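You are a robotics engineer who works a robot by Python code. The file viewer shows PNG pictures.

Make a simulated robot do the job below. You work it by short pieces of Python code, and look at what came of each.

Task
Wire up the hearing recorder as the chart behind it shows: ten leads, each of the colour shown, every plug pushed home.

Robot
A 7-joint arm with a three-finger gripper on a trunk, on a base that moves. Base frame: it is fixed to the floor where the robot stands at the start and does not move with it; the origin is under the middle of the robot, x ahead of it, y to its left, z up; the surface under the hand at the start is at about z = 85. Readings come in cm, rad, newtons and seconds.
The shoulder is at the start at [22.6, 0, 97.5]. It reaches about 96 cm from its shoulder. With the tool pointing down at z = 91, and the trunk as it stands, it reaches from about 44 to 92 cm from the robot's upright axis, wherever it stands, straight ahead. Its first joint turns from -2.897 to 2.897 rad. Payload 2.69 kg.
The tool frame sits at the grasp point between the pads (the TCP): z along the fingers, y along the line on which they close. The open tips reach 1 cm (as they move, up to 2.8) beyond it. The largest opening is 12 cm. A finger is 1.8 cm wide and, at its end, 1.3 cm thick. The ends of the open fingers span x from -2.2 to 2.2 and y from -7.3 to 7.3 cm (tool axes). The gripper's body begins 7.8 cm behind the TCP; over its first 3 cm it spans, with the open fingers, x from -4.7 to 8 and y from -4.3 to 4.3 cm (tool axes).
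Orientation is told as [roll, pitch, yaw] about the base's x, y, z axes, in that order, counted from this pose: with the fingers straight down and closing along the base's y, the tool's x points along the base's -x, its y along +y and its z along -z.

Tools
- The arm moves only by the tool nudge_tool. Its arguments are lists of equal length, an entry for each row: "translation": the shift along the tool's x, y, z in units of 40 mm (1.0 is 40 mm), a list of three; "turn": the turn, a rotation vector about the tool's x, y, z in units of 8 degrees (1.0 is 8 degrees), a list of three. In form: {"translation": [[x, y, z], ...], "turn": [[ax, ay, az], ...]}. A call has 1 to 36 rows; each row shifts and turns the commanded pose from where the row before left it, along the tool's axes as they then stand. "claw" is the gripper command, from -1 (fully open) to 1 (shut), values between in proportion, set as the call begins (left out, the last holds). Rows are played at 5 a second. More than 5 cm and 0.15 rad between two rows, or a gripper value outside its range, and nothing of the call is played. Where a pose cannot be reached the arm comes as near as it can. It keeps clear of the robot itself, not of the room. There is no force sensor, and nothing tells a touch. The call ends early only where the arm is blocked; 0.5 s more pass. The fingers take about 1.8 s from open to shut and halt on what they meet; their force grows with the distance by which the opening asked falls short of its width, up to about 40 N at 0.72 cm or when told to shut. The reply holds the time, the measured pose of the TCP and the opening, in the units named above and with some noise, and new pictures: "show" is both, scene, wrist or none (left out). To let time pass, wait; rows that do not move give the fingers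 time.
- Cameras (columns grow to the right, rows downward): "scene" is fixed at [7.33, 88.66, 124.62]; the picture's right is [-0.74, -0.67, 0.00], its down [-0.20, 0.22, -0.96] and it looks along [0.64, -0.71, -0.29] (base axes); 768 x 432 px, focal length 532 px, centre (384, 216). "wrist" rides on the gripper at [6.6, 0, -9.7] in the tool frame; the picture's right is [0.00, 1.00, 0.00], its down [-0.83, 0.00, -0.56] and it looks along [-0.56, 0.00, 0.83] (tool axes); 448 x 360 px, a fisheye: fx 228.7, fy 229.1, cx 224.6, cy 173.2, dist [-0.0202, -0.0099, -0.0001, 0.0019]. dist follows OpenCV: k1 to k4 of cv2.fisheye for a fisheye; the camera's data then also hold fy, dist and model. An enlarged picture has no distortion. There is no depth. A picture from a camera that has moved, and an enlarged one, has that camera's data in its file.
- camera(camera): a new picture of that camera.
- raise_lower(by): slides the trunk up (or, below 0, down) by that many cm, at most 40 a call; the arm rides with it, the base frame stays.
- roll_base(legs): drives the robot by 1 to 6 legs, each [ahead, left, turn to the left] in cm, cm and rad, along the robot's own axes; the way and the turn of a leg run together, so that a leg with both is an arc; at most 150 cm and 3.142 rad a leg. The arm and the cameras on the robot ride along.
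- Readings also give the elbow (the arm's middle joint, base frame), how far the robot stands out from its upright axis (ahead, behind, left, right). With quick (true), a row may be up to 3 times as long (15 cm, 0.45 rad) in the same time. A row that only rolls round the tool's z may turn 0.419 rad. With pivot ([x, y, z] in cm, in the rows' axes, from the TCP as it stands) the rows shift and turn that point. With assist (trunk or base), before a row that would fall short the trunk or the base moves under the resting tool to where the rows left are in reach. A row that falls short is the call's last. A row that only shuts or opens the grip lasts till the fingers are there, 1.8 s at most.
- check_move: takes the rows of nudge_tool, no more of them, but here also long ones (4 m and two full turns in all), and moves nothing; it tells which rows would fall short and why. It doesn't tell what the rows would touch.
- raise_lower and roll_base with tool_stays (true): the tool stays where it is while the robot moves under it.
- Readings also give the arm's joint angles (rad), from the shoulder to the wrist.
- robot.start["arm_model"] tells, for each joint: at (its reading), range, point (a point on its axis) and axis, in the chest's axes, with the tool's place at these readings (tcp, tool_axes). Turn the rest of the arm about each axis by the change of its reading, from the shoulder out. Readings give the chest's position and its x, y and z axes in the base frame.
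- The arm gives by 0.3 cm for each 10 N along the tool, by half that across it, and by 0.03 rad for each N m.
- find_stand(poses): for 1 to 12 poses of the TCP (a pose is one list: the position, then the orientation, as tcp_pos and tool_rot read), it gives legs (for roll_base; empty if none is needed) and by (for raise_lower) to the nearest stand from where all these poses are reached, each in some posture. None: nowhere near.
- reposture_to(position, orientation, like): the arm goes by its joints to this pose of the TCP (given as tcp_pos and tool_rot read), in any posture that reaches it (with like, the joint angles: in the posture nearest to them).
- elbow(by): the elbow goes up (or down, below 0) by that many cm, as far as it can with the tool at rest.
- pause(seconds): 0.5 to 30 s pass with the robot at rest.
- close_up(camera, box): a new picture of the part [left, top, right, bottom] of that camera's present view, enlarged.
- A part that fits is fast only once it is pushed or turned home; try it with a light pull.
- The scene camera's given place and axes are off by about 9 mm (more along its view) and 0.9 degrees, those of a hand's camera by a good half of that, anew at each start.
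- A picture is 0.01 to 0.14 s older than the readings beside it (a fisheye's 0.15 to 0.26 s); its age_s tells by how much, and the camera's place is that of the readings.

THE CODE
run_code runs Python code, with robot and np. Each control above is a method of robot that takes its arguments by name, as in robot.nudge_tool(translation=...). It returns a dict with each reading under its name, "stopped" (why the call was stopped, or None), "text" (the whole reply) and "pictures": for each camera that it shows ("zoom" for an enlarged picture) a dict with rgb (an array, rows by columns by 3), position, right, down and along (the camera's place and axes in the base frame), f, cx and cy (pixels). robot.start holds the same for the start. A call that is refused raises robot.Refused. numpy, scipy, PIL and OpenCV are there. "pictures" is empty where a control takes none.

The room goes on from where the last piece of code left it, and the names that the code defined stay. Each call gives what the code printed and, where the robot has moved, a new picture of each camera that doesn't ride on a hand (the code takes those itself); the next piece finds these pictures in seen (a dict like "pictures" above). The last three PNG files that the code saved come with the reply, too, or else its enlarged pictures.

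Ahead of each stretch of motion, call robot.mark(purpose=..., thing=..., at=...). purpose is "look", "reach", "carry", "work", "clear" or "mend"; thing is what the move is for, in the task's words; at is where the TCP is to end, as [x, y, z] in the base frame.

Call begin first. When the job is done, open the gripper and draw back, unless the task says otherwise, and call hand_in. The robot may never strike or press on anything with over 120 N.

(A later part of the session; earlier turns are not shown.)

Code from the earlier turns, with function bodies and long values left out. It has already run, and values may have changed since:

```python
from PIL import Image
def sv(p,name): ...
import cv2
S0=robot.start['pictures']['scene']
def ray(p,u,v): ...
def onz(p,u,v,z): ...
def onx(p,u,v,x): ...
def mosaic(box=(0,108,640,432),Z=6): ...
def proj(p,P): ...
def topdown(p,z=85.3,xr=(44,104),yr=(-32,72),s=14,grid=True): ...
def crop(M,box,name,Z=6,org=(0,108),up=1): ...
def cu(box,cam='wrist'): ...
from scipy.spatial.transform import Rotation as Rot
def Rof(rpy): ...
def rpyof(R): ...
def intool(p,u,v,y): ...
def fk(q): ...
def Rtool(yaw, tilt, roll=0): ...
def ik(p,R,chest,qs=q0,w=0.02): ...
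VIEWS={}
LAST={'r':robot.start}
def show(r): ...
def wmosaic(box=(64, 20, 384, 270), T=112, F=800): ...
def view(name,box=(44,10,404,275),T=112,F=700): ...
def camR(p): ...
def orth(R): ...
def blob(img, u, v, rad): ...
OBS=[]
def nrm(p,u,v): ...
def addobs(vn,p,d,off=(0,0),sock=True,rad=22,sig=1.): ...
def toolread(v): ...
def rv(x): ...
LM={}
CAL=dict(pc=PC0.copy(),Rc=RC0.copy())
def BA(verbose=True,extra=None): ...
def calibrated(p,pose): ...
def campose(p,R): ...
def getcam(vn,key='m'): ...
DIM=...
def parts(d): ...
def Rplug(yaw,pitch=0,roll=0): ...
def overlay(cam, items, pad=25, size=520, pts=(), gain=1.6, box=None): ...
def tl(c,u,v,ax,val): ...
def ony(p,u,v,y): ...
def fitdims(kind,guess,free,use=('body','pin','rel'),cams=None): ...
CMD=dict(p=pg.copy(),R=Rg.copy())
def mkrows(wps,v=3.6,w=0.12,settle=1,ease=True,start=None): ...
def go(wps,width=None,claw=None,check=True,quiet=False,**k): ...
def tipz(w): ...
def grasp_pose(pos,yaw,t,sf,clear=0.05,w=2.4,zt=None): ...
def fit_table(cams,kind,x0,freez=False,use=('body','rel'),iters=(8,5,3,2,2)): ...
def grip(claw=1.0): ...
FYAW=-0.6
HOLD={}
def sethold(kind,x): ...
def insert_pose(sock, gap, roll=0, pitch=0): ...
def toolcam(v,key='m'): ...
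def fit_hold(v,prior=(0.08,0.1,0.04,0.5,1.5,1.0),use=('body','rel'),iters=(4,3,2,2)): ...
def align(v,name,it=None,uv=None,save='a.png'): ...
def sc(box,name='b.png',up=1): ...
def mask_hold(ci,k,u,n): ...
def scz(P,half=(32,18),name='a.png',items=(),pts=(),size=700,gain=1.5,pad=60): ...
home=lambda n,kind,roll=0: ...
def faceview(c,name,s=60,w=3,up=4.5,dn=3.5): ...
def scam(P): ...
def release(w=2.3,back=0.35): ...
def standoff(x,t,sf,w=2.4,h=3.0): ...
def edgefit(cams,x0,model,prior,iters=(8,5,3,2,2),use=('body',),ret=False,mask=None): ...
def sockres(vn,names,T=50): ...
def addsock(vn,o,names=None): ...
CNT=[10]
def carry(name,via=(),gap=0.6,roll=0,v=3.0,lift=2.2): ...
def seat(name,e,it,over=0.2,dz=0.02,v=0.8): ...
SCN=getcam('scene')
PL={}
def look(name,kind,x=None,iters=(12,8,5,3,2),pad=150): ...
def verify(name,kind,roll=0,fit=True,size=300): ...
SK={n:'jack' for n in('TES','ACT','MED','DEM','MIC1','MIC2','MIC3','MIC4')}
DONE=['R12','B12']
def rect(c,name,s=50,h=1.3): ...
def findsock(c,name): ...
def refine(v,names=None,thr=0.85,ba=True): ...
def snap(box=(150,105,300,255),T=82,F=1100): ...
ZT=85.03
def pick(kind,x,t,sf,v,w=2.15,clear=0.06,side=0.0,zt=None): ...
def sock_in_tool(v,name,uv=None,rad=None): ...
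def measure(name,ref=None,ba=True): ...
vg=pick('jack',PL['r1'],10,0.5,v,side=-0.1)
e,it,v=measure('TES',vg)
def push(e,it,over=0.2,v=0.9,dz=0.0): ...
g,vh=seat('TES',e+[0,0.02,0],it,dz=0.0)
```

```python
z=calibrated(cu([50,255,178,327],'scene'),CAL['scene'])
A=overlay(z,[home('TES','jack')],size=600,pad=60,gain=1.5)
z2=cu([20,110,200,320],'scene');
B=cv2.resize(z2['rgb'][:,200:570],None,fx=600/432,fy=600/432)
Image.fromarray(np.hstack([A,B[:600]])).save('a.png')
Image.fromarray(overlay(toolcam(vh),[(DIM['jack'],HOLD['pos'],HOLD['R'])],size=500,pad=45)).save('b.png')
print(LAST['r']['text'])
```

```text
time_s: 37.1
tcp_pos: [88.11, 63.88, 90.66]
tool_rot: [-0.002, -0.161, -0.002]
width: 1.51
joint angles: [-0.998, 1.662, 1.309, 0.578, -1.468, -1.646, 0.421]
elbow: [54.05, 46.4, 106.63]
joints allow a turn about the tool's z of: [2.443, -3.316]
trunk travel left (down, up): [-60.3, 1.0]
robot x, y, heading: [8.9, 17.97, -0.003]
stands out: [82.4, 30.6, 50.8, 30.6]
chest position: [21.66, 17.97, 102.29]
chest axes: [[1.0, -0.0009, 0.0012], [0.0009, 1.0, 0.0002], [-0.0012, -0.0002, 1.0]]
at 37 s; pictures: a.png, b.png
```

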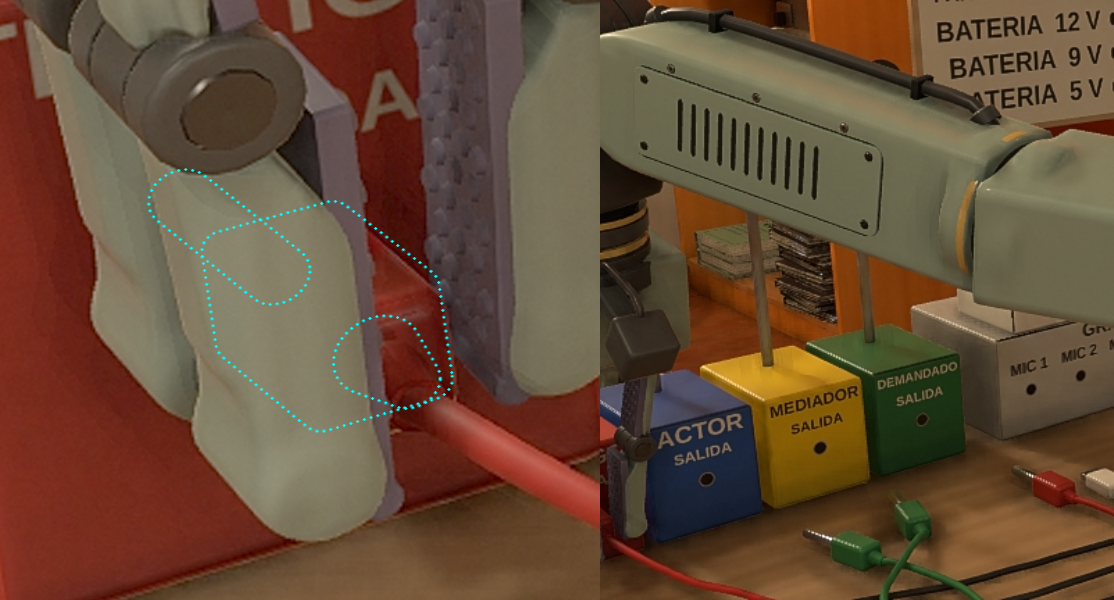

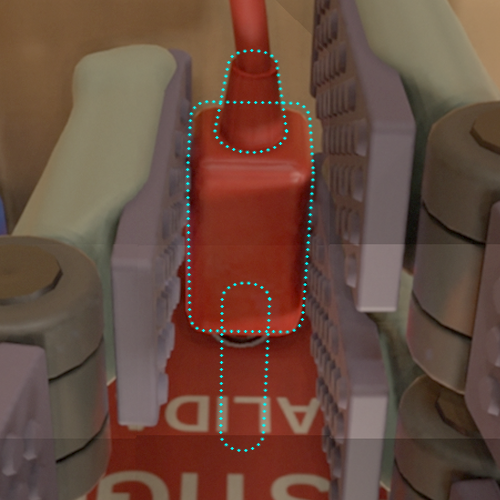

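```python
for n,v_ in VIEWS.items():
    r=v_['r'];print(n,r['tcp_pos'],r['tool_rot'],r['chest axes'][0],r['chest position'])
F=Rplug(FYAW);print(robot.check_move(translation=[(CMD['R'].T@F[:,0]*0.6/4).tolist()],turn=[[0,0,0]])['text'])
c=getcam('scene')
for n,(u,v_) in dict(top=(216,232),low=(204,368),stem=(257,893)).items(): print(n,ony(c,u+180,v_,63.75))
A=toolcam(v);B=toolcam(vh);bx=None
u=proj(A,HOLD['pos'])[0];u2=proj(B,HOLD['pos'])[0]
ca=cv2.getRectSubPix(A['rgb'],(300,420),(float(u[0]),float(u[1]-60)));cb=cv2.getRectSubPix(B['rgb'],(300,420),(float(u2[0]),float(u2[1]-60)))
df=np.dstack([ca[...,0],cb[...,0],cb[...,0]])
Image.fromarray(cv2.resize((255*(np.hstack([ca,cb,df])/255.)**0.6).astype(np.uint8),None,fx=1.4,fy=1.4)).save('a.png')
z2=cu([30,85,158,190],'scene');sv(z2,'b.png')
```

```text
start [59.39, -22.19, 99.99] [0.001, 0.0, -0.002] [1.0, 0.0, 0.0] [12.71, -0.0, 97.58]
s1 [68.54, -4.24, 105.04] [0.001, 0.0, -0.004] [1.0, -0.0009, -0.0002] [21.54, 18.02, 102.62]
s2 [70.06, -0.96, 101.97] [-0.002, -0.282, 0.086] [1.0, -0.0009, 0.0] [21.69, 18.13, 102.62]
a1 [78.97, 1.19, 92.21] [-0.001, -0.106, 0.368] [1.0, -0.0009, 0.0001] [21.68, 18.13, 102.62]
g1 [79.92, 1.56, 88.09] [0.001, -0.105, 0.373] [1.0, -0.0009, 0.0] [21.55, 18.04, 102.6]
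i1 [86.64, 7.38, 90.7] [0.0, -0.107, -0.007] [1.0, -0.0009, 0.0] [21.56, 18.0, 102.32]
h1 [88.27, 7.43, 90.54] [0.003, -0.096, -0.007] [1.0, -0.0009, 0.0008] [21.54, 18.01, 102.31]
a2 [81.54, -3.57, 91.0] [0.003, -0.109, 0.616] [1.0, -0.0009, -0.0001] [21.63, 17.89, 102.63]
a2b [81.53, -3.55, 91.03] [0.002, -0.109, 0.614] [1.0, -0.0009, 0.0] [21.63, 17.89, 102.63]
v11 [82.09, -3.14, 88.0] [0.001, -0.106, 0.634] [1.0, -0.0009, 0.0] [21.63, 17.89, 102.63]
v12 [86.81, -0.86, 90.59] [-0.003, -0.108, -0.01] [1.0, -0.0009, -0.0001] [21.62, 17.99, 102.31]
v13 [88.16, -0.83, 90.54] [0.0, -0.1, -0.006] [1.0, -0.0009, 0.0006] [21.57, 18.0, 102.32]
v14 [79.02, 45.44, 90.98] [0.001, -0.169, -0.023] [1.0, -0.0009, 0.0] [21.58, 17.97, 102.56]
v15 [79.72, 45.18, 88.29] [-0.001, -0.174, 0.007] [1.0, -0.0009, 0.0] [21.58, 17.97, 102.56]
v16 [85.29, 64.07, 90.66] [0.0, -0.177, -0.001] [1.0, -0.0009, 0.0] [21.54, 18.04, 102.34]
v17 [88.11, 63.88, 90.66] [-0.002, -0.161, -0.002] [1.0, -0.0009, 0.0012] [21.66, 17.97, 102.29]
every row is in reach
top [ 93.129  63.75  110.231]
low [ 95.525  63.75  106.516]
stem [97.794 63.75  91.883]
at 37 s; pictures: scene, a.png, b.png
```

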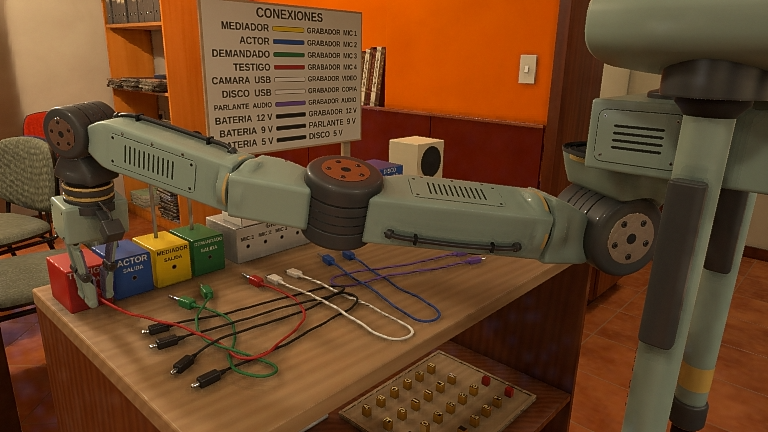

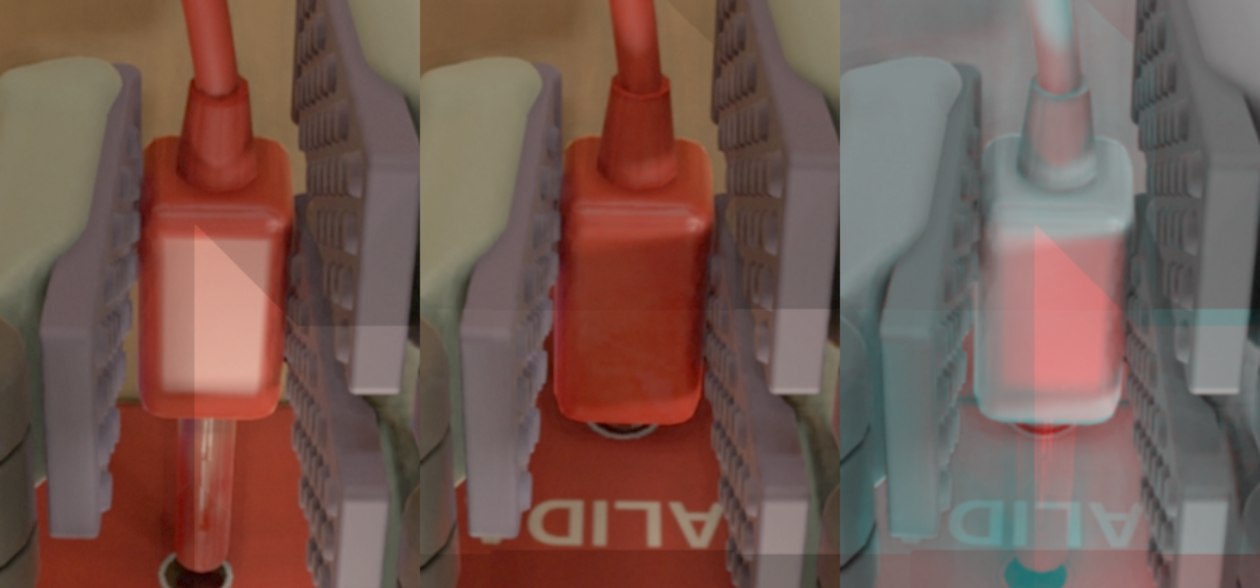

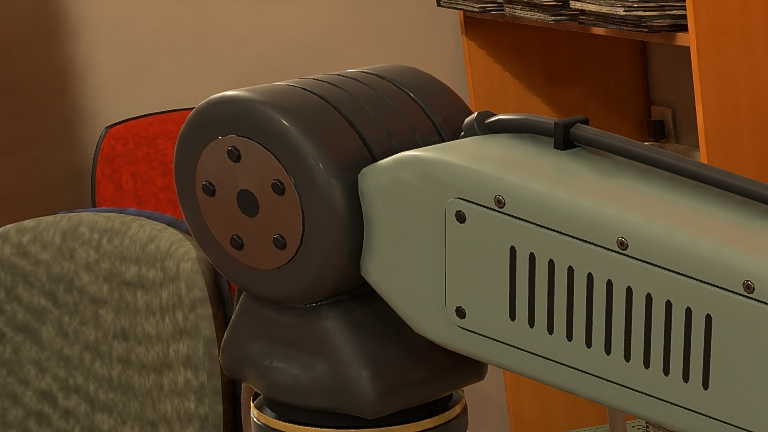

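```python
def about(P,rotvec,shift=(0,0,0)):
    Q=rv(np.array(rotvec,float));return P+Q@(CMD['p']-P)+np.array(shift),Q@CMD['R']
def gapcheck(name):
    v_=snap();it2=fit_hold(v_,prior=(0.2,0.1,0.004,0.05,0.05,0.3),iters=(6,4,3,2))
    p,R=toolread(v_);g=Rplug(FYAW).T@(LM[name]-(p+R@it2[1]));print('front gap',g,'chest',v_['r']['chest axes'][0])
    c=calibrated(v_['m'],campose(p,R));A=faceview(c,name,w=2,up=3,dn=1.5);B=faceview(getcam('scene'),name,w=2,up=3,dn=1.5)
    Image.fromarray(np.hstack([A,B])).save('f.png');return g,v_
P=LM['TES']+[1.8,0,0]
go([about(P,[0,-0.018,0])],v=0.05,w=0.01,settle=2,ease=False)
g,vh=gapcheck('TES')
```

```text
t 38.0 tcp [88.23, 63.9, 90.58] err [-0.49  0.22  0.31] [ 2. 15.  7.] w 1.51 q [-1.03  1.65  1.3   0.63 -1.47 -1.63  0.39] el [ 53.  47. 106.] ch 102.29
in hand: d [ 0.067 -0.003 -0.   ] roll,pitch,yaw [ 0.001 -0.001 -0.183] res 0.74 146
front gap [ 0.444  0.014 -0.107] chest [1.0, -0.0009, 0.0012]
at 38 s; pictures: scene, f.png
```

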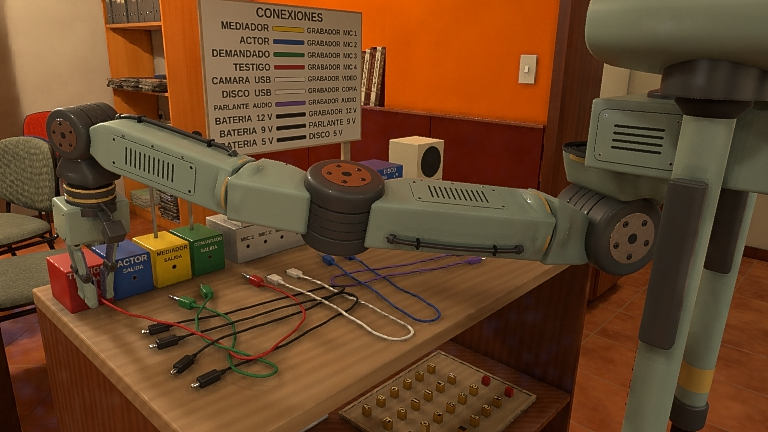

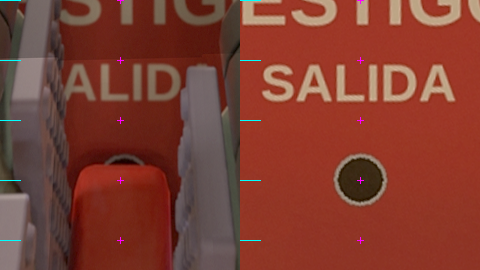

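```python
F=Rplug(FYAW)
go([(CMD['p']+F@[0.35,-0.03,-0.08],CMD['R'])],v=0.18,settle=2,ease=False)
g,vh=gapcheck('TES')
```

```text
t 39.1 tcp [88.45, 63.88, 90.54] err [-0.62  0.23  0.35] [ 2. 20.  9.] w 1.51 q [-1.    1.66  1.3   0.59 -1.46 -1.63  0.41] el [ 53.  46. 106.] ch 102.29
in hand: d [ 0.06  -0.002 -0.   ] roll,pitch,yaw [ 0.001 -0.001 -0.169] res 0.76 147
front gap [ 0.205 -0.1   -0.106] chest [1.0, -0.0009, 0.0016]
at 39 s; pictures: scene, f.png
```

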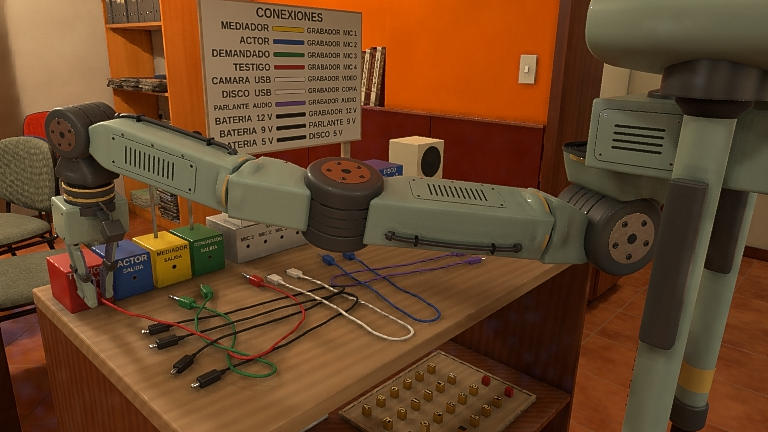

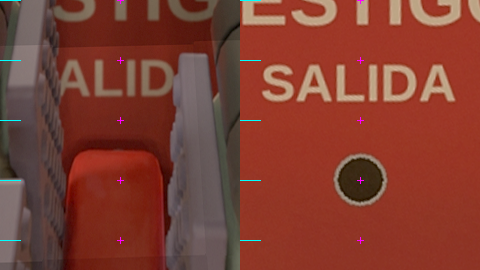

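```python
go([(CMD['p']+F@[0.33,-0.03,-0.03],CMD['R'])],v=0.18,settle=2,ease=False)
g,vh=gapcheck('TES')
```

```text
t 40.1 tcp [88.49, 63.89, 90.55] err [-0.91  0.28  0.39] [-5. 22.  6.] w 1.51 q [-0.99  1.66  1.3   0.57 -1.46 -1.64  0.42] el [ 54.  46. 107.] ch 102.29
in hand: d [ 0.057 -0.003 -0.   ] roll,pitch,yaw [ 0.001 -0.001 -0.187] res 0.8 146
front gap [ 0.175  0.025 -0.067] chest [1.0, -0.0008, 0.0021]
at 40 s; pictures: scene, f.png
```

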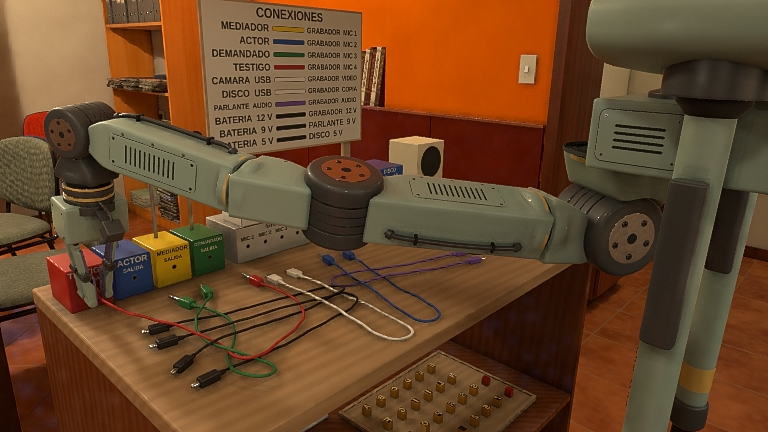

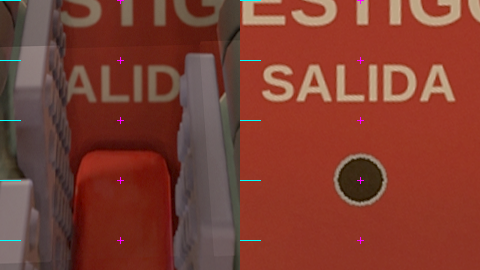

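```python
DONE.append('TES')
def unload(keep=0.0):
    r=LAST['r'];F=Rplug(FYAW);off=v['tool'][0]-v['cmd'][0]
    back=-(np.array(r['tcp_pos'])-CMD['p']-off)@F[:,0]-keep;print('back',round(back,2))
    return go([(CMD['p']-F[:,0]*max(back,0.05),CMD['R'])],v=0.6,settle=0,ease=False,check=False)
robot.mark(purpose='clear',thing='red plug in TESTIGO',at=(CMD['p']+[-2,0,2.5]).round(1).tolist())
unload(0.1)
def smap(box=(110,230,410,410),Z=4,**k):
    M=calibrated(mosaic(box,Z),CAL['scene']);return M
M=smap();Image.fromarray(topdown(M,z=85.5,xr=(50,92),yr=(22,70),s=22)).save('a.png')
```

```text
back 0.94
t 40.7 tcp [88.44, 63.86, 90.51] err [-0.02  0.24  0.35] [6. 1. 7.] w 1.51 q [-1.04  1.65  1.29  0.66 -1.46 -1.62  0.38] el [ 53.  47. 106.] ch 102.34
at 41 s; pictures: scene, a.png
```

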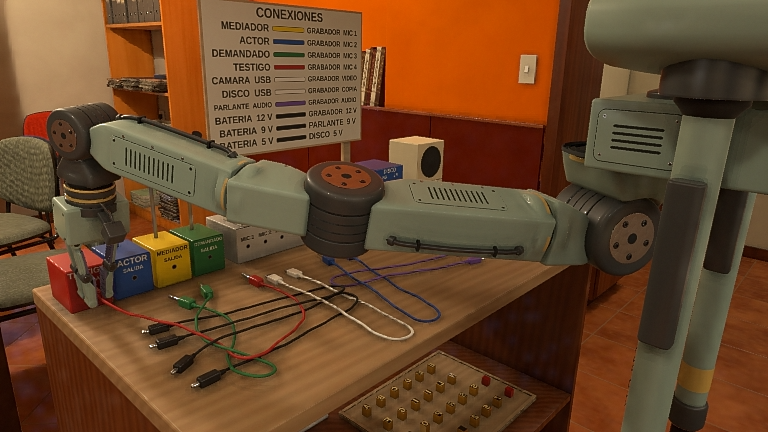

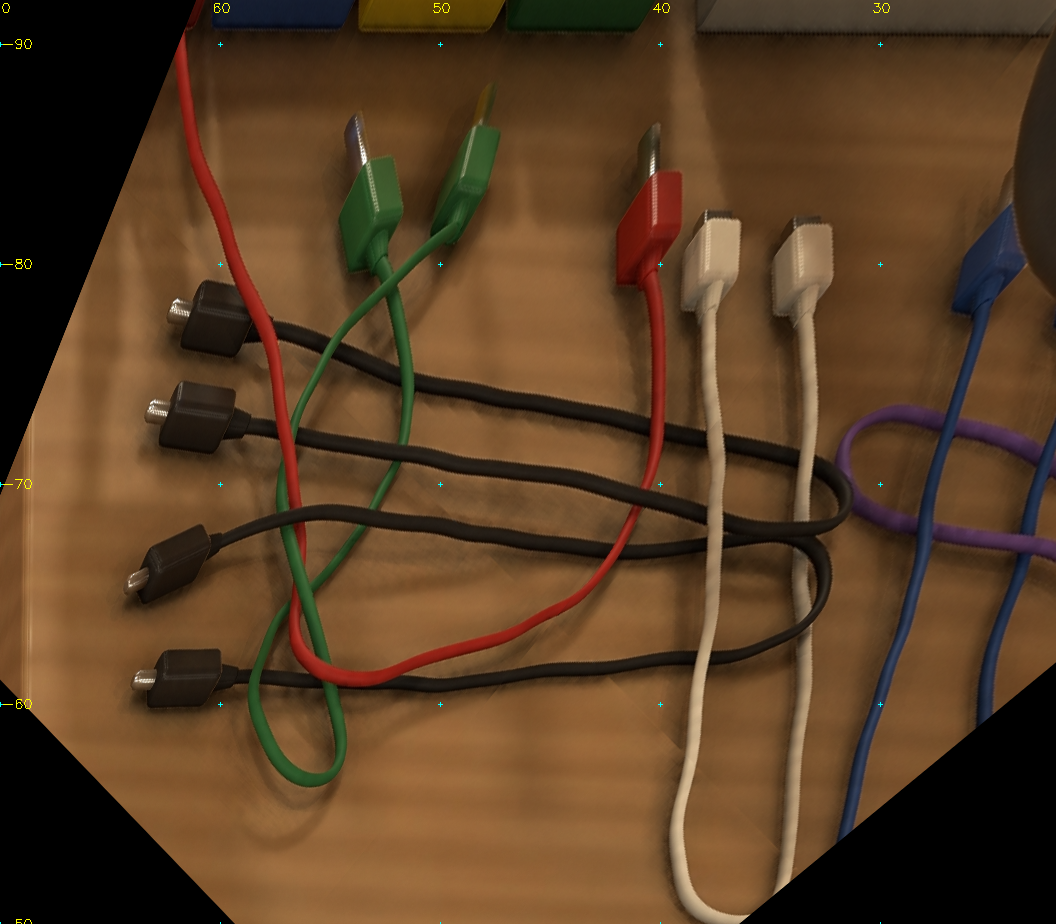

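```python
def fit6(cams,kind,x0,prior=(1,1,0.3,10,10,10),iters=(14,10,6,4,3,2),use=('body','rel')):
    d=DIM[kind];model=lambda x:(d,np.array(x[:3]),Rplug(x[3],x[4],x[5]))
    x,e,n=edgefit(cams,x0,model,np.array(prior,float),use=use,ret=True,iters=iters)
    it=model(x);PP=parts(d);low={k:round((P@it[2].T+it[1])[:,2].min()-ZT,2) for k,P in PP.items()}
    print('plug6',x,'res',round(e,2),n,'lowest',low);return x,it
z=scam([83,49,86])
x6,it=fit6([z],'jack',[85,48.3,85.8,-18,-5,0])
Image.fromarray(np.hstack([overlay(z,[it],size=500,pad=30),overlay(z,[],size=500,pad=0,box=[250,60,560,370])])).save('a.png')
```

```text
plug6 [ 84.833  48.611  85.517 -14.5    -1.347  -0.567] res 0.3 121 lowest {'body': np.float64(-0.24), 'pin': np.float64(0.11), 'rel': np.float64(0.13)}
at 41 s; pictures: a.png
```

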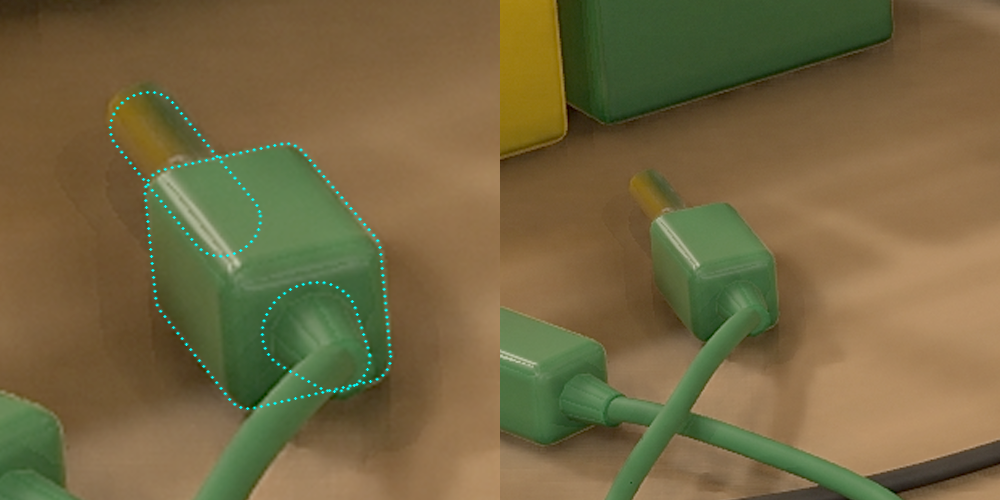

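```python
PL['g2'],it=fit_table([z],'jack',[84.4,48.9,-14.5],iters=(10,6,3,2))
def letgo(w=2.15):
    r=robot.nudge_tool(translation=[[0,0,0]],turn=[[0,0,0]],claw=1-w/6);LAST['r']=r;print('open t',r['time_s'],'w',r['width'])
def goto(name,t,sf,thing,w=2.15,via=(),h=3.0,v=4.4,up=(-0.9,0,2.3),width=None):
    c0=CMD['p'];p,R=standoff(PL[name],t,sf,w=w,h=h)
    robot.mark(purpose='reach',thing=thing,at=grasp_pose([*PL[name][:2],0],PL[name][2],t,sf)[0].round(1).tolist())
    return go([(c0+np.array(up),CMD['R'])]+list(via)+[(p,R)],v=v,settle=3,width=width)
letgo()
goto('g2',10,0.5,'green lead, plug for DEMANDADO',via=[(np.array([83,57,93.3]),Rtool(-6,10))])
v=look('g2','jack');refine(v)
PL['g2'],it=fit_table([getcam(v['name'])],'jack',PL['g2'])
Image.fromarray(np.hstack([np.array(Image.open('l.png')),verify('TES','jack',size=520)])).save('l.png')
```

```text
plug [ 84.378  48.846 -14.806  85.03 ] res 0.4 121
open t 41.4 w 2.21
t 43.3 tcp [80.77, 49.83, 91.29] err [ 0.16 -0.01  0.11] [0. 1. 5.] w 2.21 q [-1.36  1.55  1.26  1.52 -1.55 -1.71  0.1 ] el [ 43.  53. 104.] ch 103.47
plug [ 84.56   48.711 -14.355  85.03 ] res 0.58 149
  MIC1 [0.05 0.03] 0.97;  MIC2 [0.05 0.04] 0.97;  MIC3 [0.05 0.04] 0.96;  MIC4 [0.05 0.04] 0.96;  VIDEO [0.05 0.05] 0.96;  COPIA [0.06 0.06] 0.96;
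cal [  6.252  -0.212 -10.57 ] ztab 85.027 zsock 88.032 tool-cmd [ 0.135  0.008 -0.016]
plug [ 84.54   48.691 -14.399  85.03 ] res 0.56 149
TES depth,z,roll [-0.066 -0.015  0.347] res 0.42 143
at 43 s; pictures: scene, l.png
```

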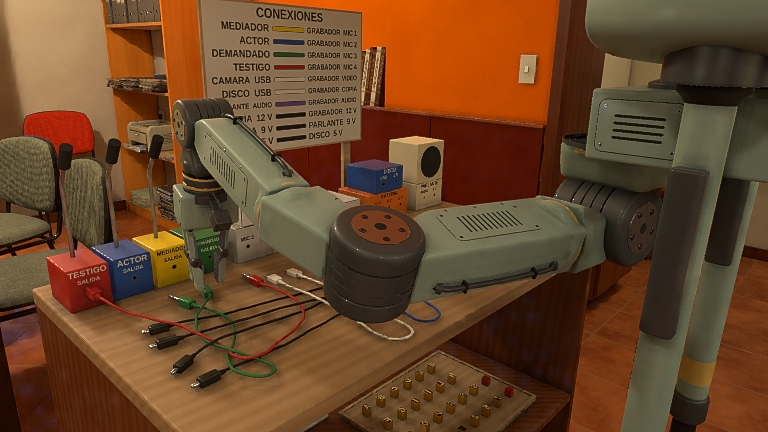

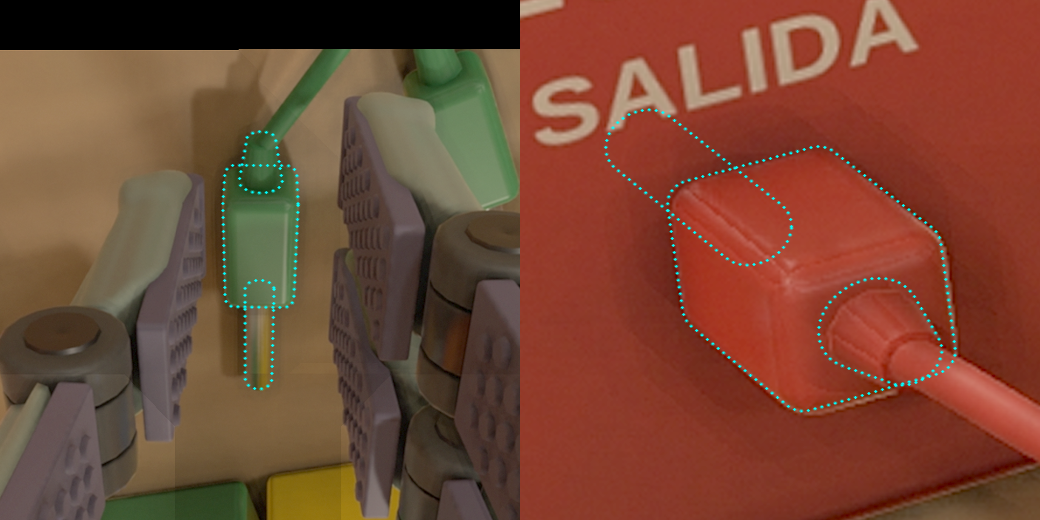

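```python
vg=pick('jack',PL['g2'],10,0.5,v,side=0.05)
robot.mark(purpose='carry',thing='green plug to DEMANDADO',at=insert_pose(LM['DEM'],0)[0].round(1).tolist())
carry('DEM',gap=0.9,lift=1.8)
e,it,v=measure('DEM',vg)
```

```text
t 44.5 tcp [81.48, 49.58, 88.1] err [ 0.11  0.07 -0.1 ] [-1.  2. -2.] w 2.21 q [-1.35  1.5   1.29  1.53 -1.5  -1.68  0.1 ] el [ 43.  52. 102.] ch 103.47
grip t 45.5 tcp [81.49, 49.57, 88.1] err [ 0.12  0.06 -0.1 ] w 1.51 None
in hand: d [ 0.074 -0.004 -0.   ] roll,pitch,yaw [ 0.001 -0.001 -0.144] res 0.56 141
grasp pose - plan [-0.1    0.006 -0.018]
t 47.2 tcp [84.63, 43.5, 90.45] err [ 0.02 -0.   -0.01] [-2. -4.  1.] w 1.51 q [-1.24  1.53  1.26  1.57 -1.47 -1.7  -0.3 ] el [ 47.  51. 103.] ch 103.47
  ACT [-0.   -0.04] 0.92;  MIC1 [-0.06 -0.06] 0.97;  MIC2 [-0.08 -0.06] 0.96;  MIC3 [-0.11 -0.07] 0.96;  MIC4 [-0.13 -0.07] 0.96;
cal [  6.249  -0.215 -10.565] ztab 85.02 zsock 88.025 tool-cmd [-0.016 -0.003  0.085]
in hand: d [-0.008  0.005 -0.   ] roll,pitch,yaw [ 0.    -0.    -0.006] res 0.67 138
socket off [-0.012 -0.003] score 0.76
tip->socket (along, left, up) [ 0.902 -0.022 -0.121] axis yaw,pitch deg [0.074 0.261]
at 47 s; pictures: scene, m.png
```

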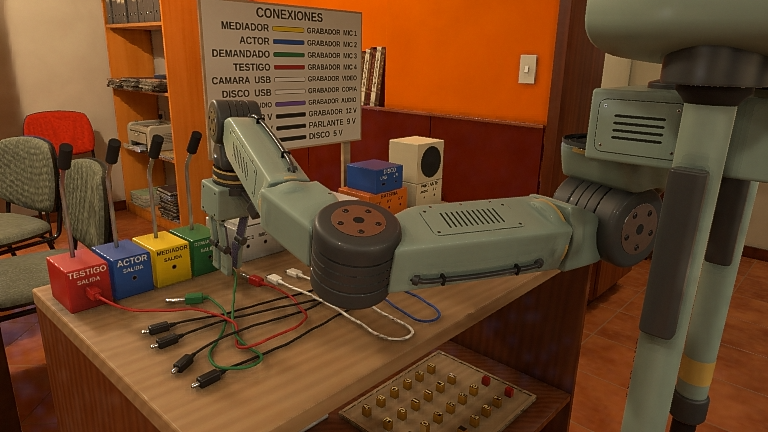

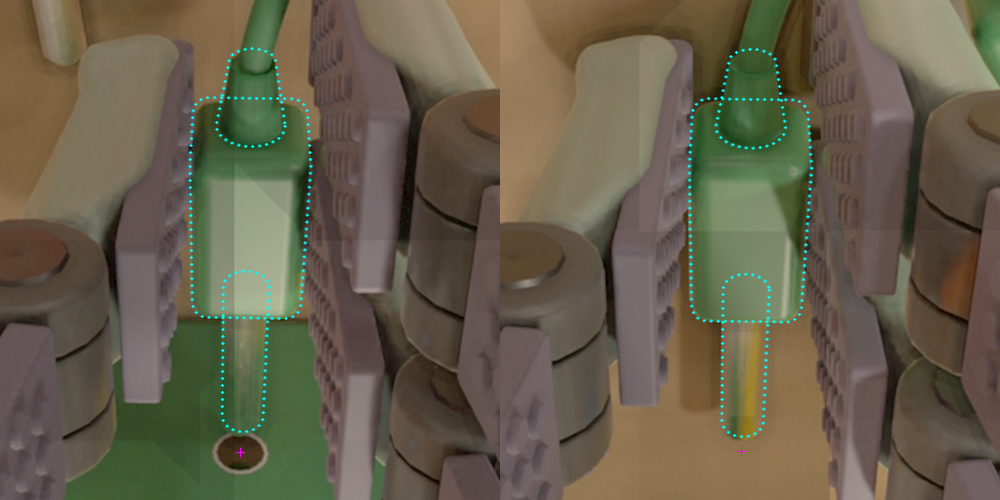

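```python
def push(e,it,over=0.2,v=0.9,dz=0.0,tip=0.0):
    F=Rplug(FYAW);d=it[0];c0=CMD['p'];R=CMD['R']
    HOLD['pos'],HOLD['R']=it[1],it[2]
    at=lambda s:c0+F@np.array([s,e[1],e[2]+dz])
    a=at(max(e[0]-0.3,0.05));m_=at(e[0]+d['l']-0.35);b=at(e[0]+d['l']+over)
    P=b+R@(it[1]+it[2][:,0]*d['l']/2);Q=rv(F[:,1]*-tip);b=P+Q@(b-P);Rb=Q@R
    n=max(int(np.ceil(np.linalg.norm(m_-a)/v)),2)
    poses=[(a,R)]+[(a+(m_-a)*(i+1)/n,R) for i in range(n)]+[((m_+b)/2,rv(F[:,1]*-tip/2)@R),(b,Rb),(b,Rb),(b,Rb)]
    tr=[];tu=[];p=c0
    for p_,R_ in poses:
        tr.append((R.T@(p_-p)/4).tolist());tu.append((Rot.from_matrix(R.T@R_).as_rotvec()/np.radians(8)).tolist());p,R=p_,R_
    r=robot.nudge_tool(translation=tr,turn=tu);CMD['p'],CMD['R']=b,Rb;LAST['r']=r
    print('t',r['time_s'],'stop',r['stopped'],'err',(np.array(r['tcp_pos'])-b).round(2),(Rot.from_matrix(Rof(r['tool_rot'])@Rb.T).as_rotvec()*1000).round(0),'w',r['width'])
    if r['stopped']: print(r['text'])
    return r
def seat(name,e,it,thing,**k):
    robot.mark(purpose='work',thing=thing,at=(CMD['p']+[e[0]+it[0]['l'],e[1],e[2]]).round(1).tolist())
    push(e,it,**k);return gapcheck(name)
g,vh=seat('DEM',e,it,'push green plug home in DEMANDADO',over=0.7,tip=0.012)
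```

```text
t 49.1 stop None err [-0.93  0.07  0.39] [-1. 22.  2.] w 1.51
in hand: d [ 0.028 -0.01  -0.   ] roll,pitch,yaw [ 0.001 -0.001 -0.17 ] res 0.83 145
front gap [ 0.231 -0.053 -0.214] chest [1.0, -0.0008, 0.0022]
at 49 s; pictures: scene, f.png
```

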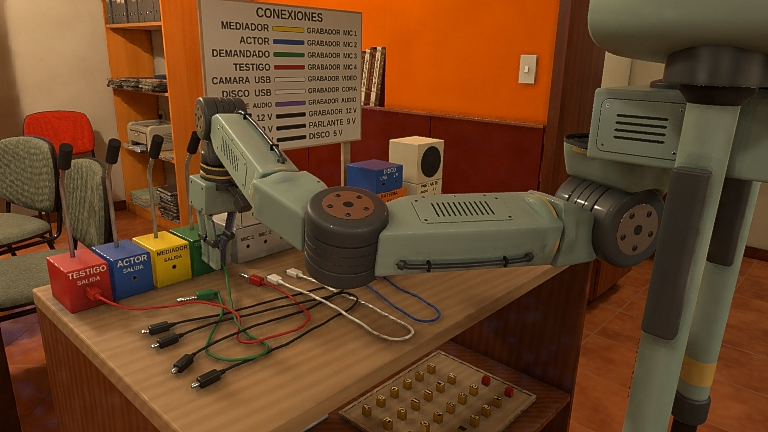

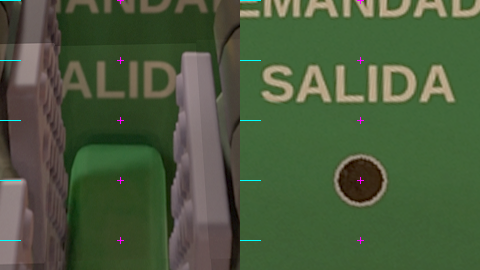

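```python
DONE.append('DEM')
robot.mark(purpose='clear',thing='green plug in DEMANDADO',at=(CMD['p']+[-2,0,2.5]).round(1).tolist())
unload(0.15)
M=smap((130,260,350,404));crop(M,(135,265,345,400),'b.png',Z=4,org=(130,260),up=1.3)
P=onz(calibrated(S0,CAL['scene']),206,296,85.75);print(P)
x6,it=fit6([M],'jack',[P[0]+0.7,P[1]+1.1,85.75,60,0,0],prior=(1,1,0.1,15,10,10),iters=(20,14,10,6,4,3,2))
Image.fromarray(overlay(M,[it],size=400,pad=30)).save('a.png')
```

```text
back 0.77
t 49.8 tcp [88.12, 43.48, 90.65] err [-0.2   0.04  0.36] [3. 8. 3.] w 1.51 q [-1.14  1.54  1.26  1.42 -1.44 -1.7  -0.25] el [ 50.  49. 104.] ch 103.64
[81.766 50.081 85.75 ]
plug6 [82.616 51.281 85.725 73.289  0.468  4.569] res 0.31 137 lowest {'body': np.float64(-0.09), 'pin': np.float64(0.38), 'rel': np.float64(0.25)}
at 50 s; pictures: scene, b.png, a.png
```

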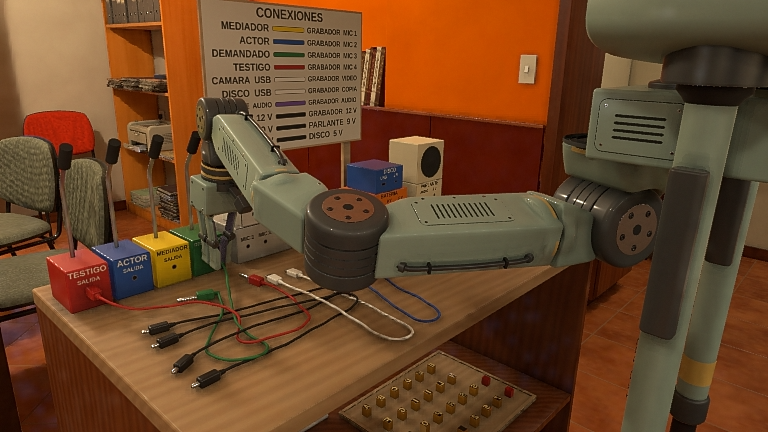

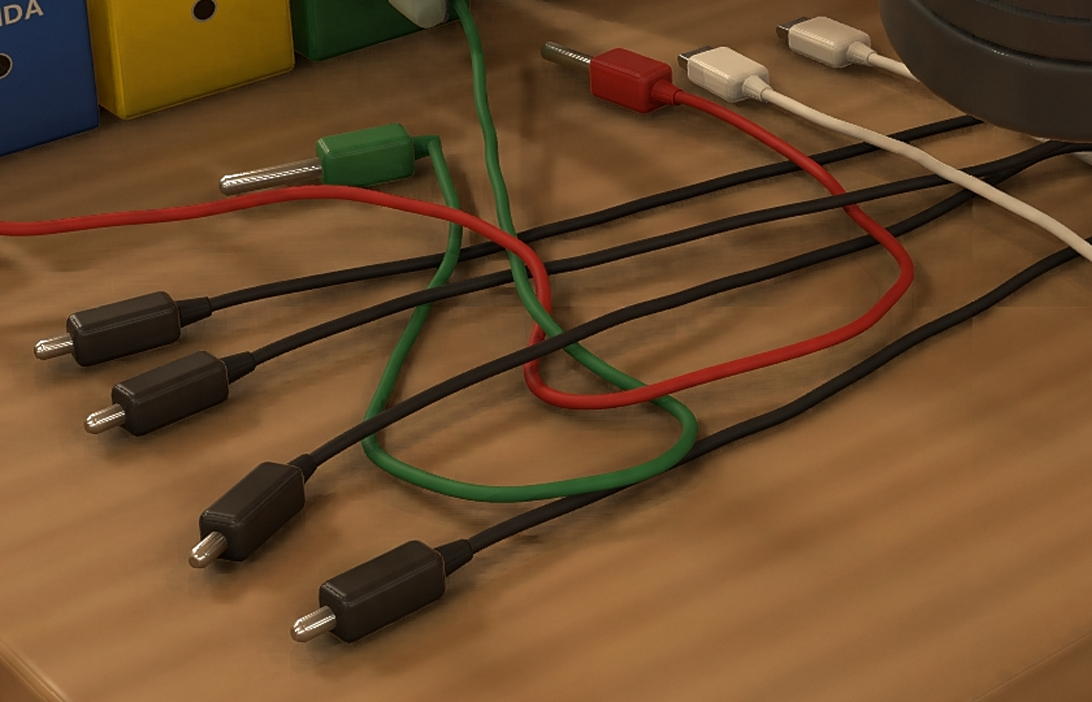

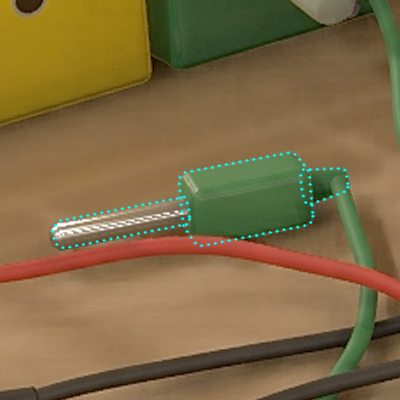

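```python
PL['g1'],it=fit_table([M],'jack',x6[[0,1,3]],iters=(6,4,3,2))
letgo()
goto('g1',6,0.5,'green lead, plug for MIC 3',via=[(np.array([84.0,45.5,93.4]),Rtool(30,8))],up=(-1.2,0,2.3))
v=look('g1','jack',pad=200);refine(v)
PL['g1'],it=fit_table([getcam(v['name'])],'jack',PL['g1'])
Image.fromarray(np.hstack([np.array(Image.open('l.png')),scz(np.r_[PL['g1'][:2],86.5]+[-1,-1.5,0],name=None,size=520,pad=200)])).save('l.png')
Image.fromarray(verify('DEM','jack',size=300)).save('c.png')
```

```text
plug [82.488 51.348 73.435 85.03 ] res 0.48 130
open t 50.5 w 2.21
t 53.8 tcp [81.44, 47.77, 91.06] err [ 0.01 -0.01  0.01] [ 4. -0. -2.] w 2.21 q [-1.26  1.66  1.37  1.51 -1.53 -1.77 -1.52] el [ 46.  51. 107.] ch 103.11
plug [82.653 50.944 72.846 85.03 ] res 0.46 144
  MED [ 0.05 -0.18] 0.94;
cal [  6.25   -0.222 -10.595] ztab 85.033 zsock 88.035 tool-cmd [-0.031 -0.021  0.069]
plug [82.726 51.019 72.843 85.03 ] res 0.52 144
DEM depth,z,roll [ 0.306  0.042 -0.487] res 0.58 39
at 54 s; pictures: scene, l.png, c.png
```

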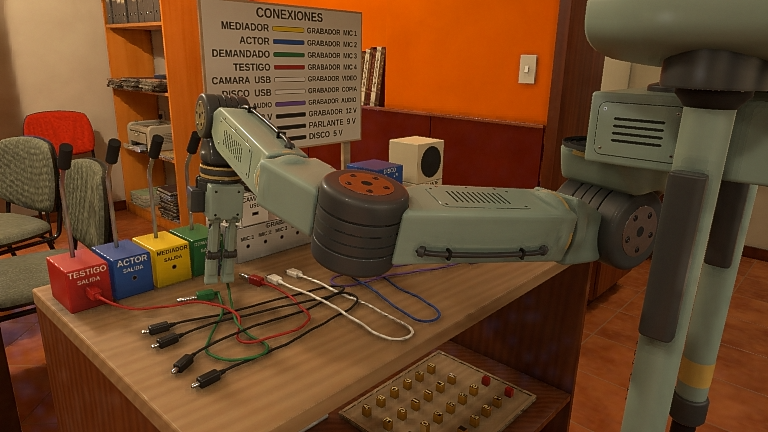

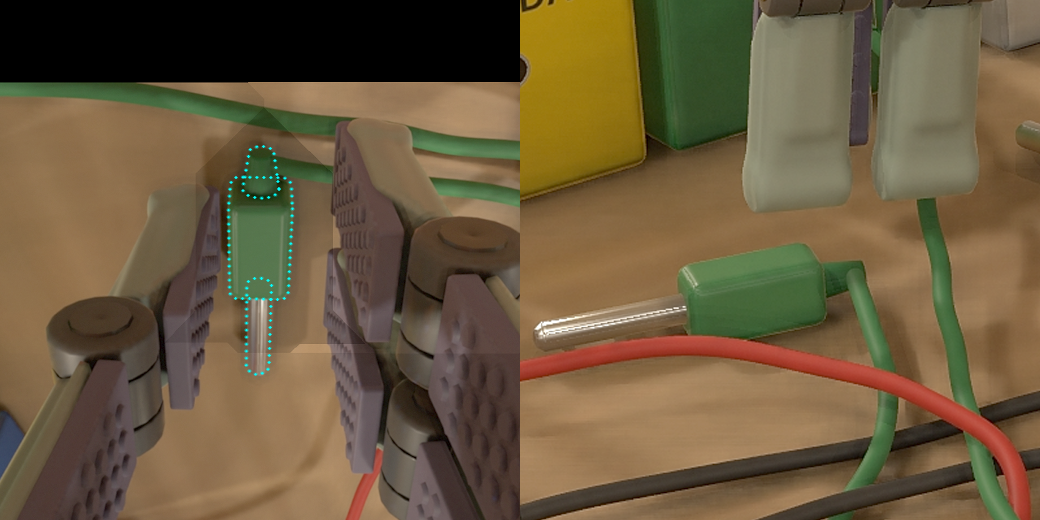

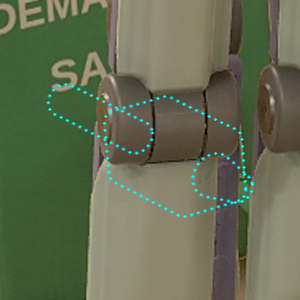

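```python
vg=pick('jack',PL['g1'],6,0.65,v,clear=0.45)
Image.fromarray(np.hstack([overlay(toolcam(vg),[(DIM['jack'],HOLD['pos'],HOLD['R'])],size=480,pad=45),scz(np.r_[PL['g1'][:2],86]+[-0.5,-1,0],name=None,size=480,pad=160,items=[(DIM['jack'],vg['tool'][0]+vg['tool'][1]@HOLD['pos'],vg['tool'][1]@HOLD['R'])])])).save('a.png')
```

```text
t 54.7 tcp [81.91, 48.09, 88.44] err [0.08 0.04 0.06] [ 5. -2. -3.] w 2.16 q [-1.26  1.62  1.4   1.5  -1.5  -1.74 -1.5 ] el [ 46.  51. 106.] ch 103.12
grip t 55.8 tcp [81.9, 48.09, 88.46] err [0.07 0.04 0.08] w 1.57 None
in hand: d [ 0.132 -0.014  0.   ] roll,pitch,yaw [ 0.001 -0.    -0.017] res 0.67 137
grasp pose - plan [0.019 0.053 0.059]
at 56 s; pictures: scene, a.png
```

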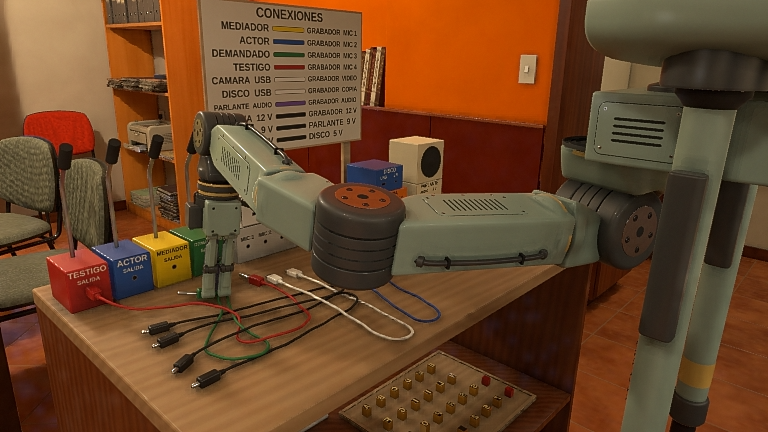

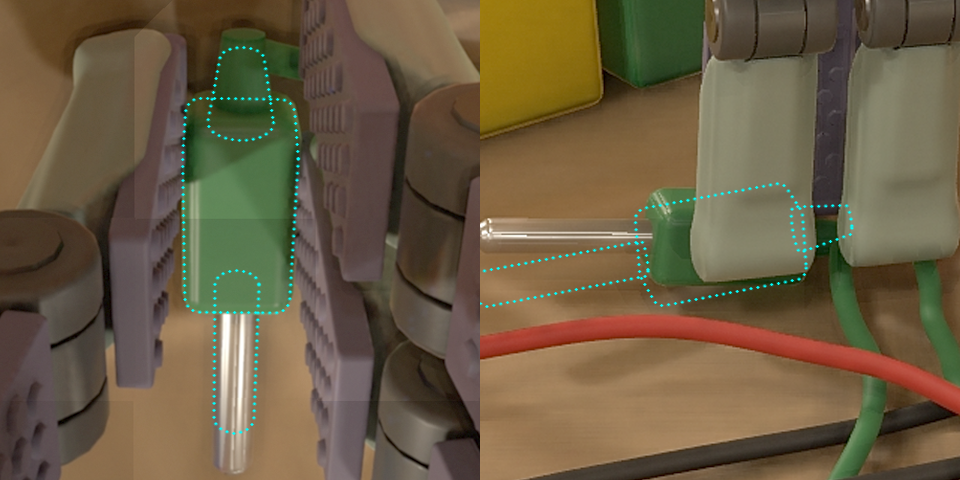

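```python
p,R=grasp_pose([85.8,50.6,0],-3,6,0.6,clear=0.45);c0=CMD['p']
robot.mark(purpose='mend',thing='green plug tipped in the grip',at=p.round(1).tolist())
go([(c0+[0.2,0.6,2.0],Rtool(66,6)),((c0+p)/2+[0,0.8,2.4],Rtool(35,6)),(p+[0,0.1,1.4],Rtool(2,6)),(p,R)],v=2.5,settle=0)
r=robot.nudge_tool(translation=[[0,0,0]]*3,turn=[[0,0,0]]*3,claw=1-2.3/6);LAST['r']=r
v=look('g1','jack',x=[85.8,50.6,-3],pad=120)
z=scam([84,50.6,86]);x6,it=fit6([z,getcam(v['name'])],'jack',[*PL['g1'][:2],85.75,PL['g1'][2],0,0],prior=(1,1,0.1,5,5,5),iters=(8,5,3,2))
Image.fromarray(np.hstack([np.array(Image.open('l.png')),overlay(z,[it],size=520,pad=70)])).save('l.png')
```

```text
t 58.7 tcp [82.72, 50.9, 88.47] err [-0.01  0.14  0.01] [-2.  5.  3.] w 1.57 q [-1.29  1.56  1.34  1.41 -1.52 -1.7  -0.06] el [ 45.  52. 104.] ch 103.62
plug [85.76  50.336 -1.615 85.03 ] res 0.54 144
plug6 [85.916 50.332 85.553 -1.504 -2.289  0.008] res 0.73 210 lowest {'body': np.float64(-0.19), 'pin': np.float64(0.1), 'rel': np.float64(0.21)}
at 60 s; pictures: scene, l.png
```

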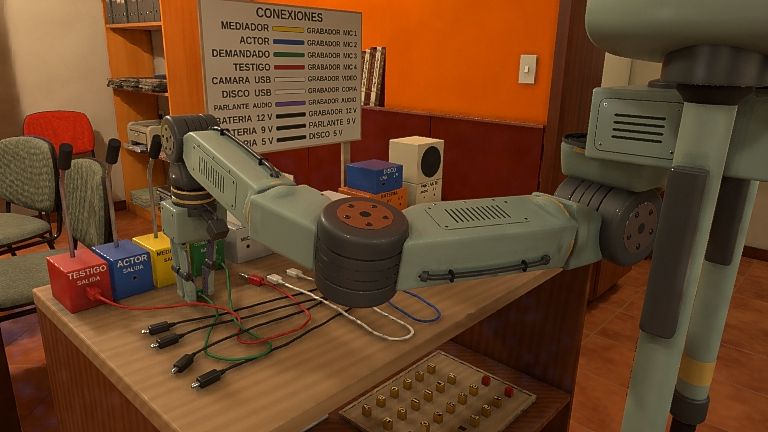

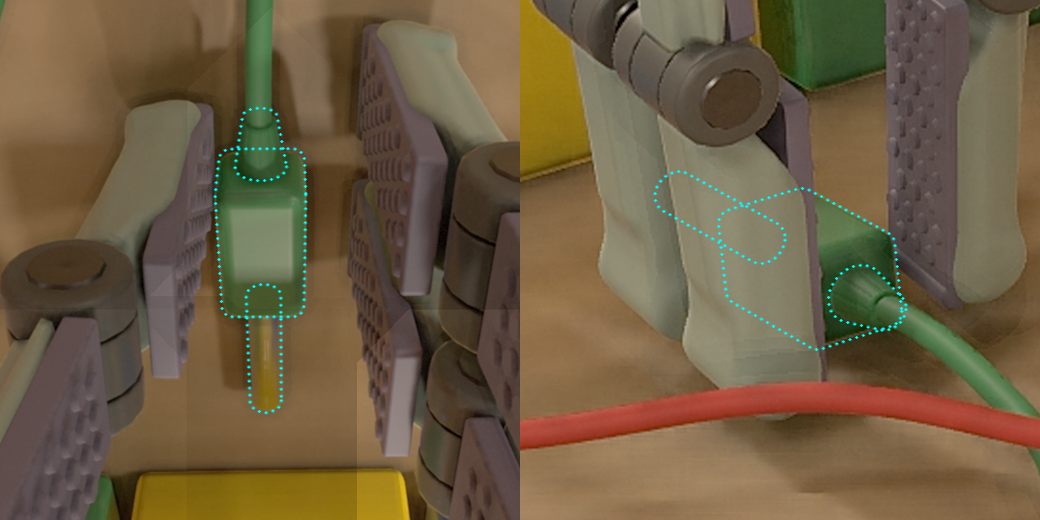

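```python
def pick(kind,x,t,sf,v,w=2.15,clear=0.06,side=0.0,zt=None,above=True):
    p,R=grasp_pose([x[0],x[1],0],x[2],t,sf,clear=clear,w=w,zt=zt);F=Rplug(x[2]);p=p+F[:,1]*side
    off=v['tool'][0]-v['cmd'][0];pc_=p-off
    r=go(([(pc_-0.08*F[:,0]+[0,0,1.7],R)] if above else [])+[(pc_,R)],v=2.0,settle=0)
    r=grip()
    d=DIM[kind];pos=np.array([x[0],x[1],(ZT if zt is None else zt)+d['H']/2]);pp=R.T@(pos-p);pp[1]=-0.02
    HOLD.update(kind=kind,pos=pp,R=R.T@F)
    vg=snap(box=(150,105,300,262),T=85);it=fit_hold(vg,prior=(0.15,0.1,0.004,0.05,0.05,0.3),iters=(8,6,4,3,2));HOLD['pos'],HOLD['R']=it[1],it[2]
    print('grasp pose - plan',vg['tool'][0]-p);return vg
vg=pick('jack',PL['g1'],8,0.55,v,above=False)
robot.mark(purpose='carry',thing='green plug to MIC 3',at=insert_pose(LM['MIC3'],0,6)[0].round(1).tolist())
print(insert_pose(LM['MIC3'],0,6)[1]@[0,0,-10])
R8=Rtool(0,8)
carry('MIC3',via=[(np.array([78.5,42,94]),Rtool(-15,8)),(np.array([75.5,28,93]),Rtool(-25,8)),(np.array([77.5,22,92]),Rtool(-10,8,3))],gap=0.9,roll=6,lift=3.0,v=3.5)
e,it,v=measure('MIC3',vg)
```

```text
t 60.2 tcp [82.75, 50.39, 88.17] err [0.06 0.05 0.02] [ 3. -0.  2.] w 2.28 q [-1.31  1.54  1.33  1.46 -1.5  -1.67 -0.11] el [ 44.  52. 103.] ch 103.63
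grip t 61.2 tcp [82.76, 50.36, 88.18] err [0.07 0.02 0.03] w 1.52 None
in hand: d [-0.076 -0.007 -0.   ] roll,pitch,yaw [ 0.002 -0.    -0.232] res 0.74 139
grasp pose - plan [ 0.053 -0.035  0.071]
[-1.403 -1.026  9.848]
t 64.9 tcp [84.63, 27.21, 90.3] err [ 0.02  0.07 -0.1 ] [-2. -2.  1.] w 1.52 q [-1.03  1.72  1.42  1.76 -1.58 -1.66 -0.72] el [ 53.  47. 108.] ch 102.7
  MIC3 [-0.03 -0.06] 0.96;  VIDEO [-0.05 -0.06] 0.96;  COPIA [-0.06 -0.06] 0.97;  AUDIO [-0.09 -0.07] 0.96;
cal [  6.245  -0.22  -10.586] ztab 85.016 zsock 88.018 tool-cmd [ 0.043  0.068 -0.044]
in hand: d [-0.031 -0.009 -0.   ] roll,pitch,yaw [ 0.001  0.    -0.109] res 0.54 130
socket off [-0.016 -0.007] score 0.89
tip->socket (along, left, up) [ 0.876 -0.077  0.014] axis yaw,pitch deg [-0.042  0.094]
at 65 s; pictures: scene, m.png
```

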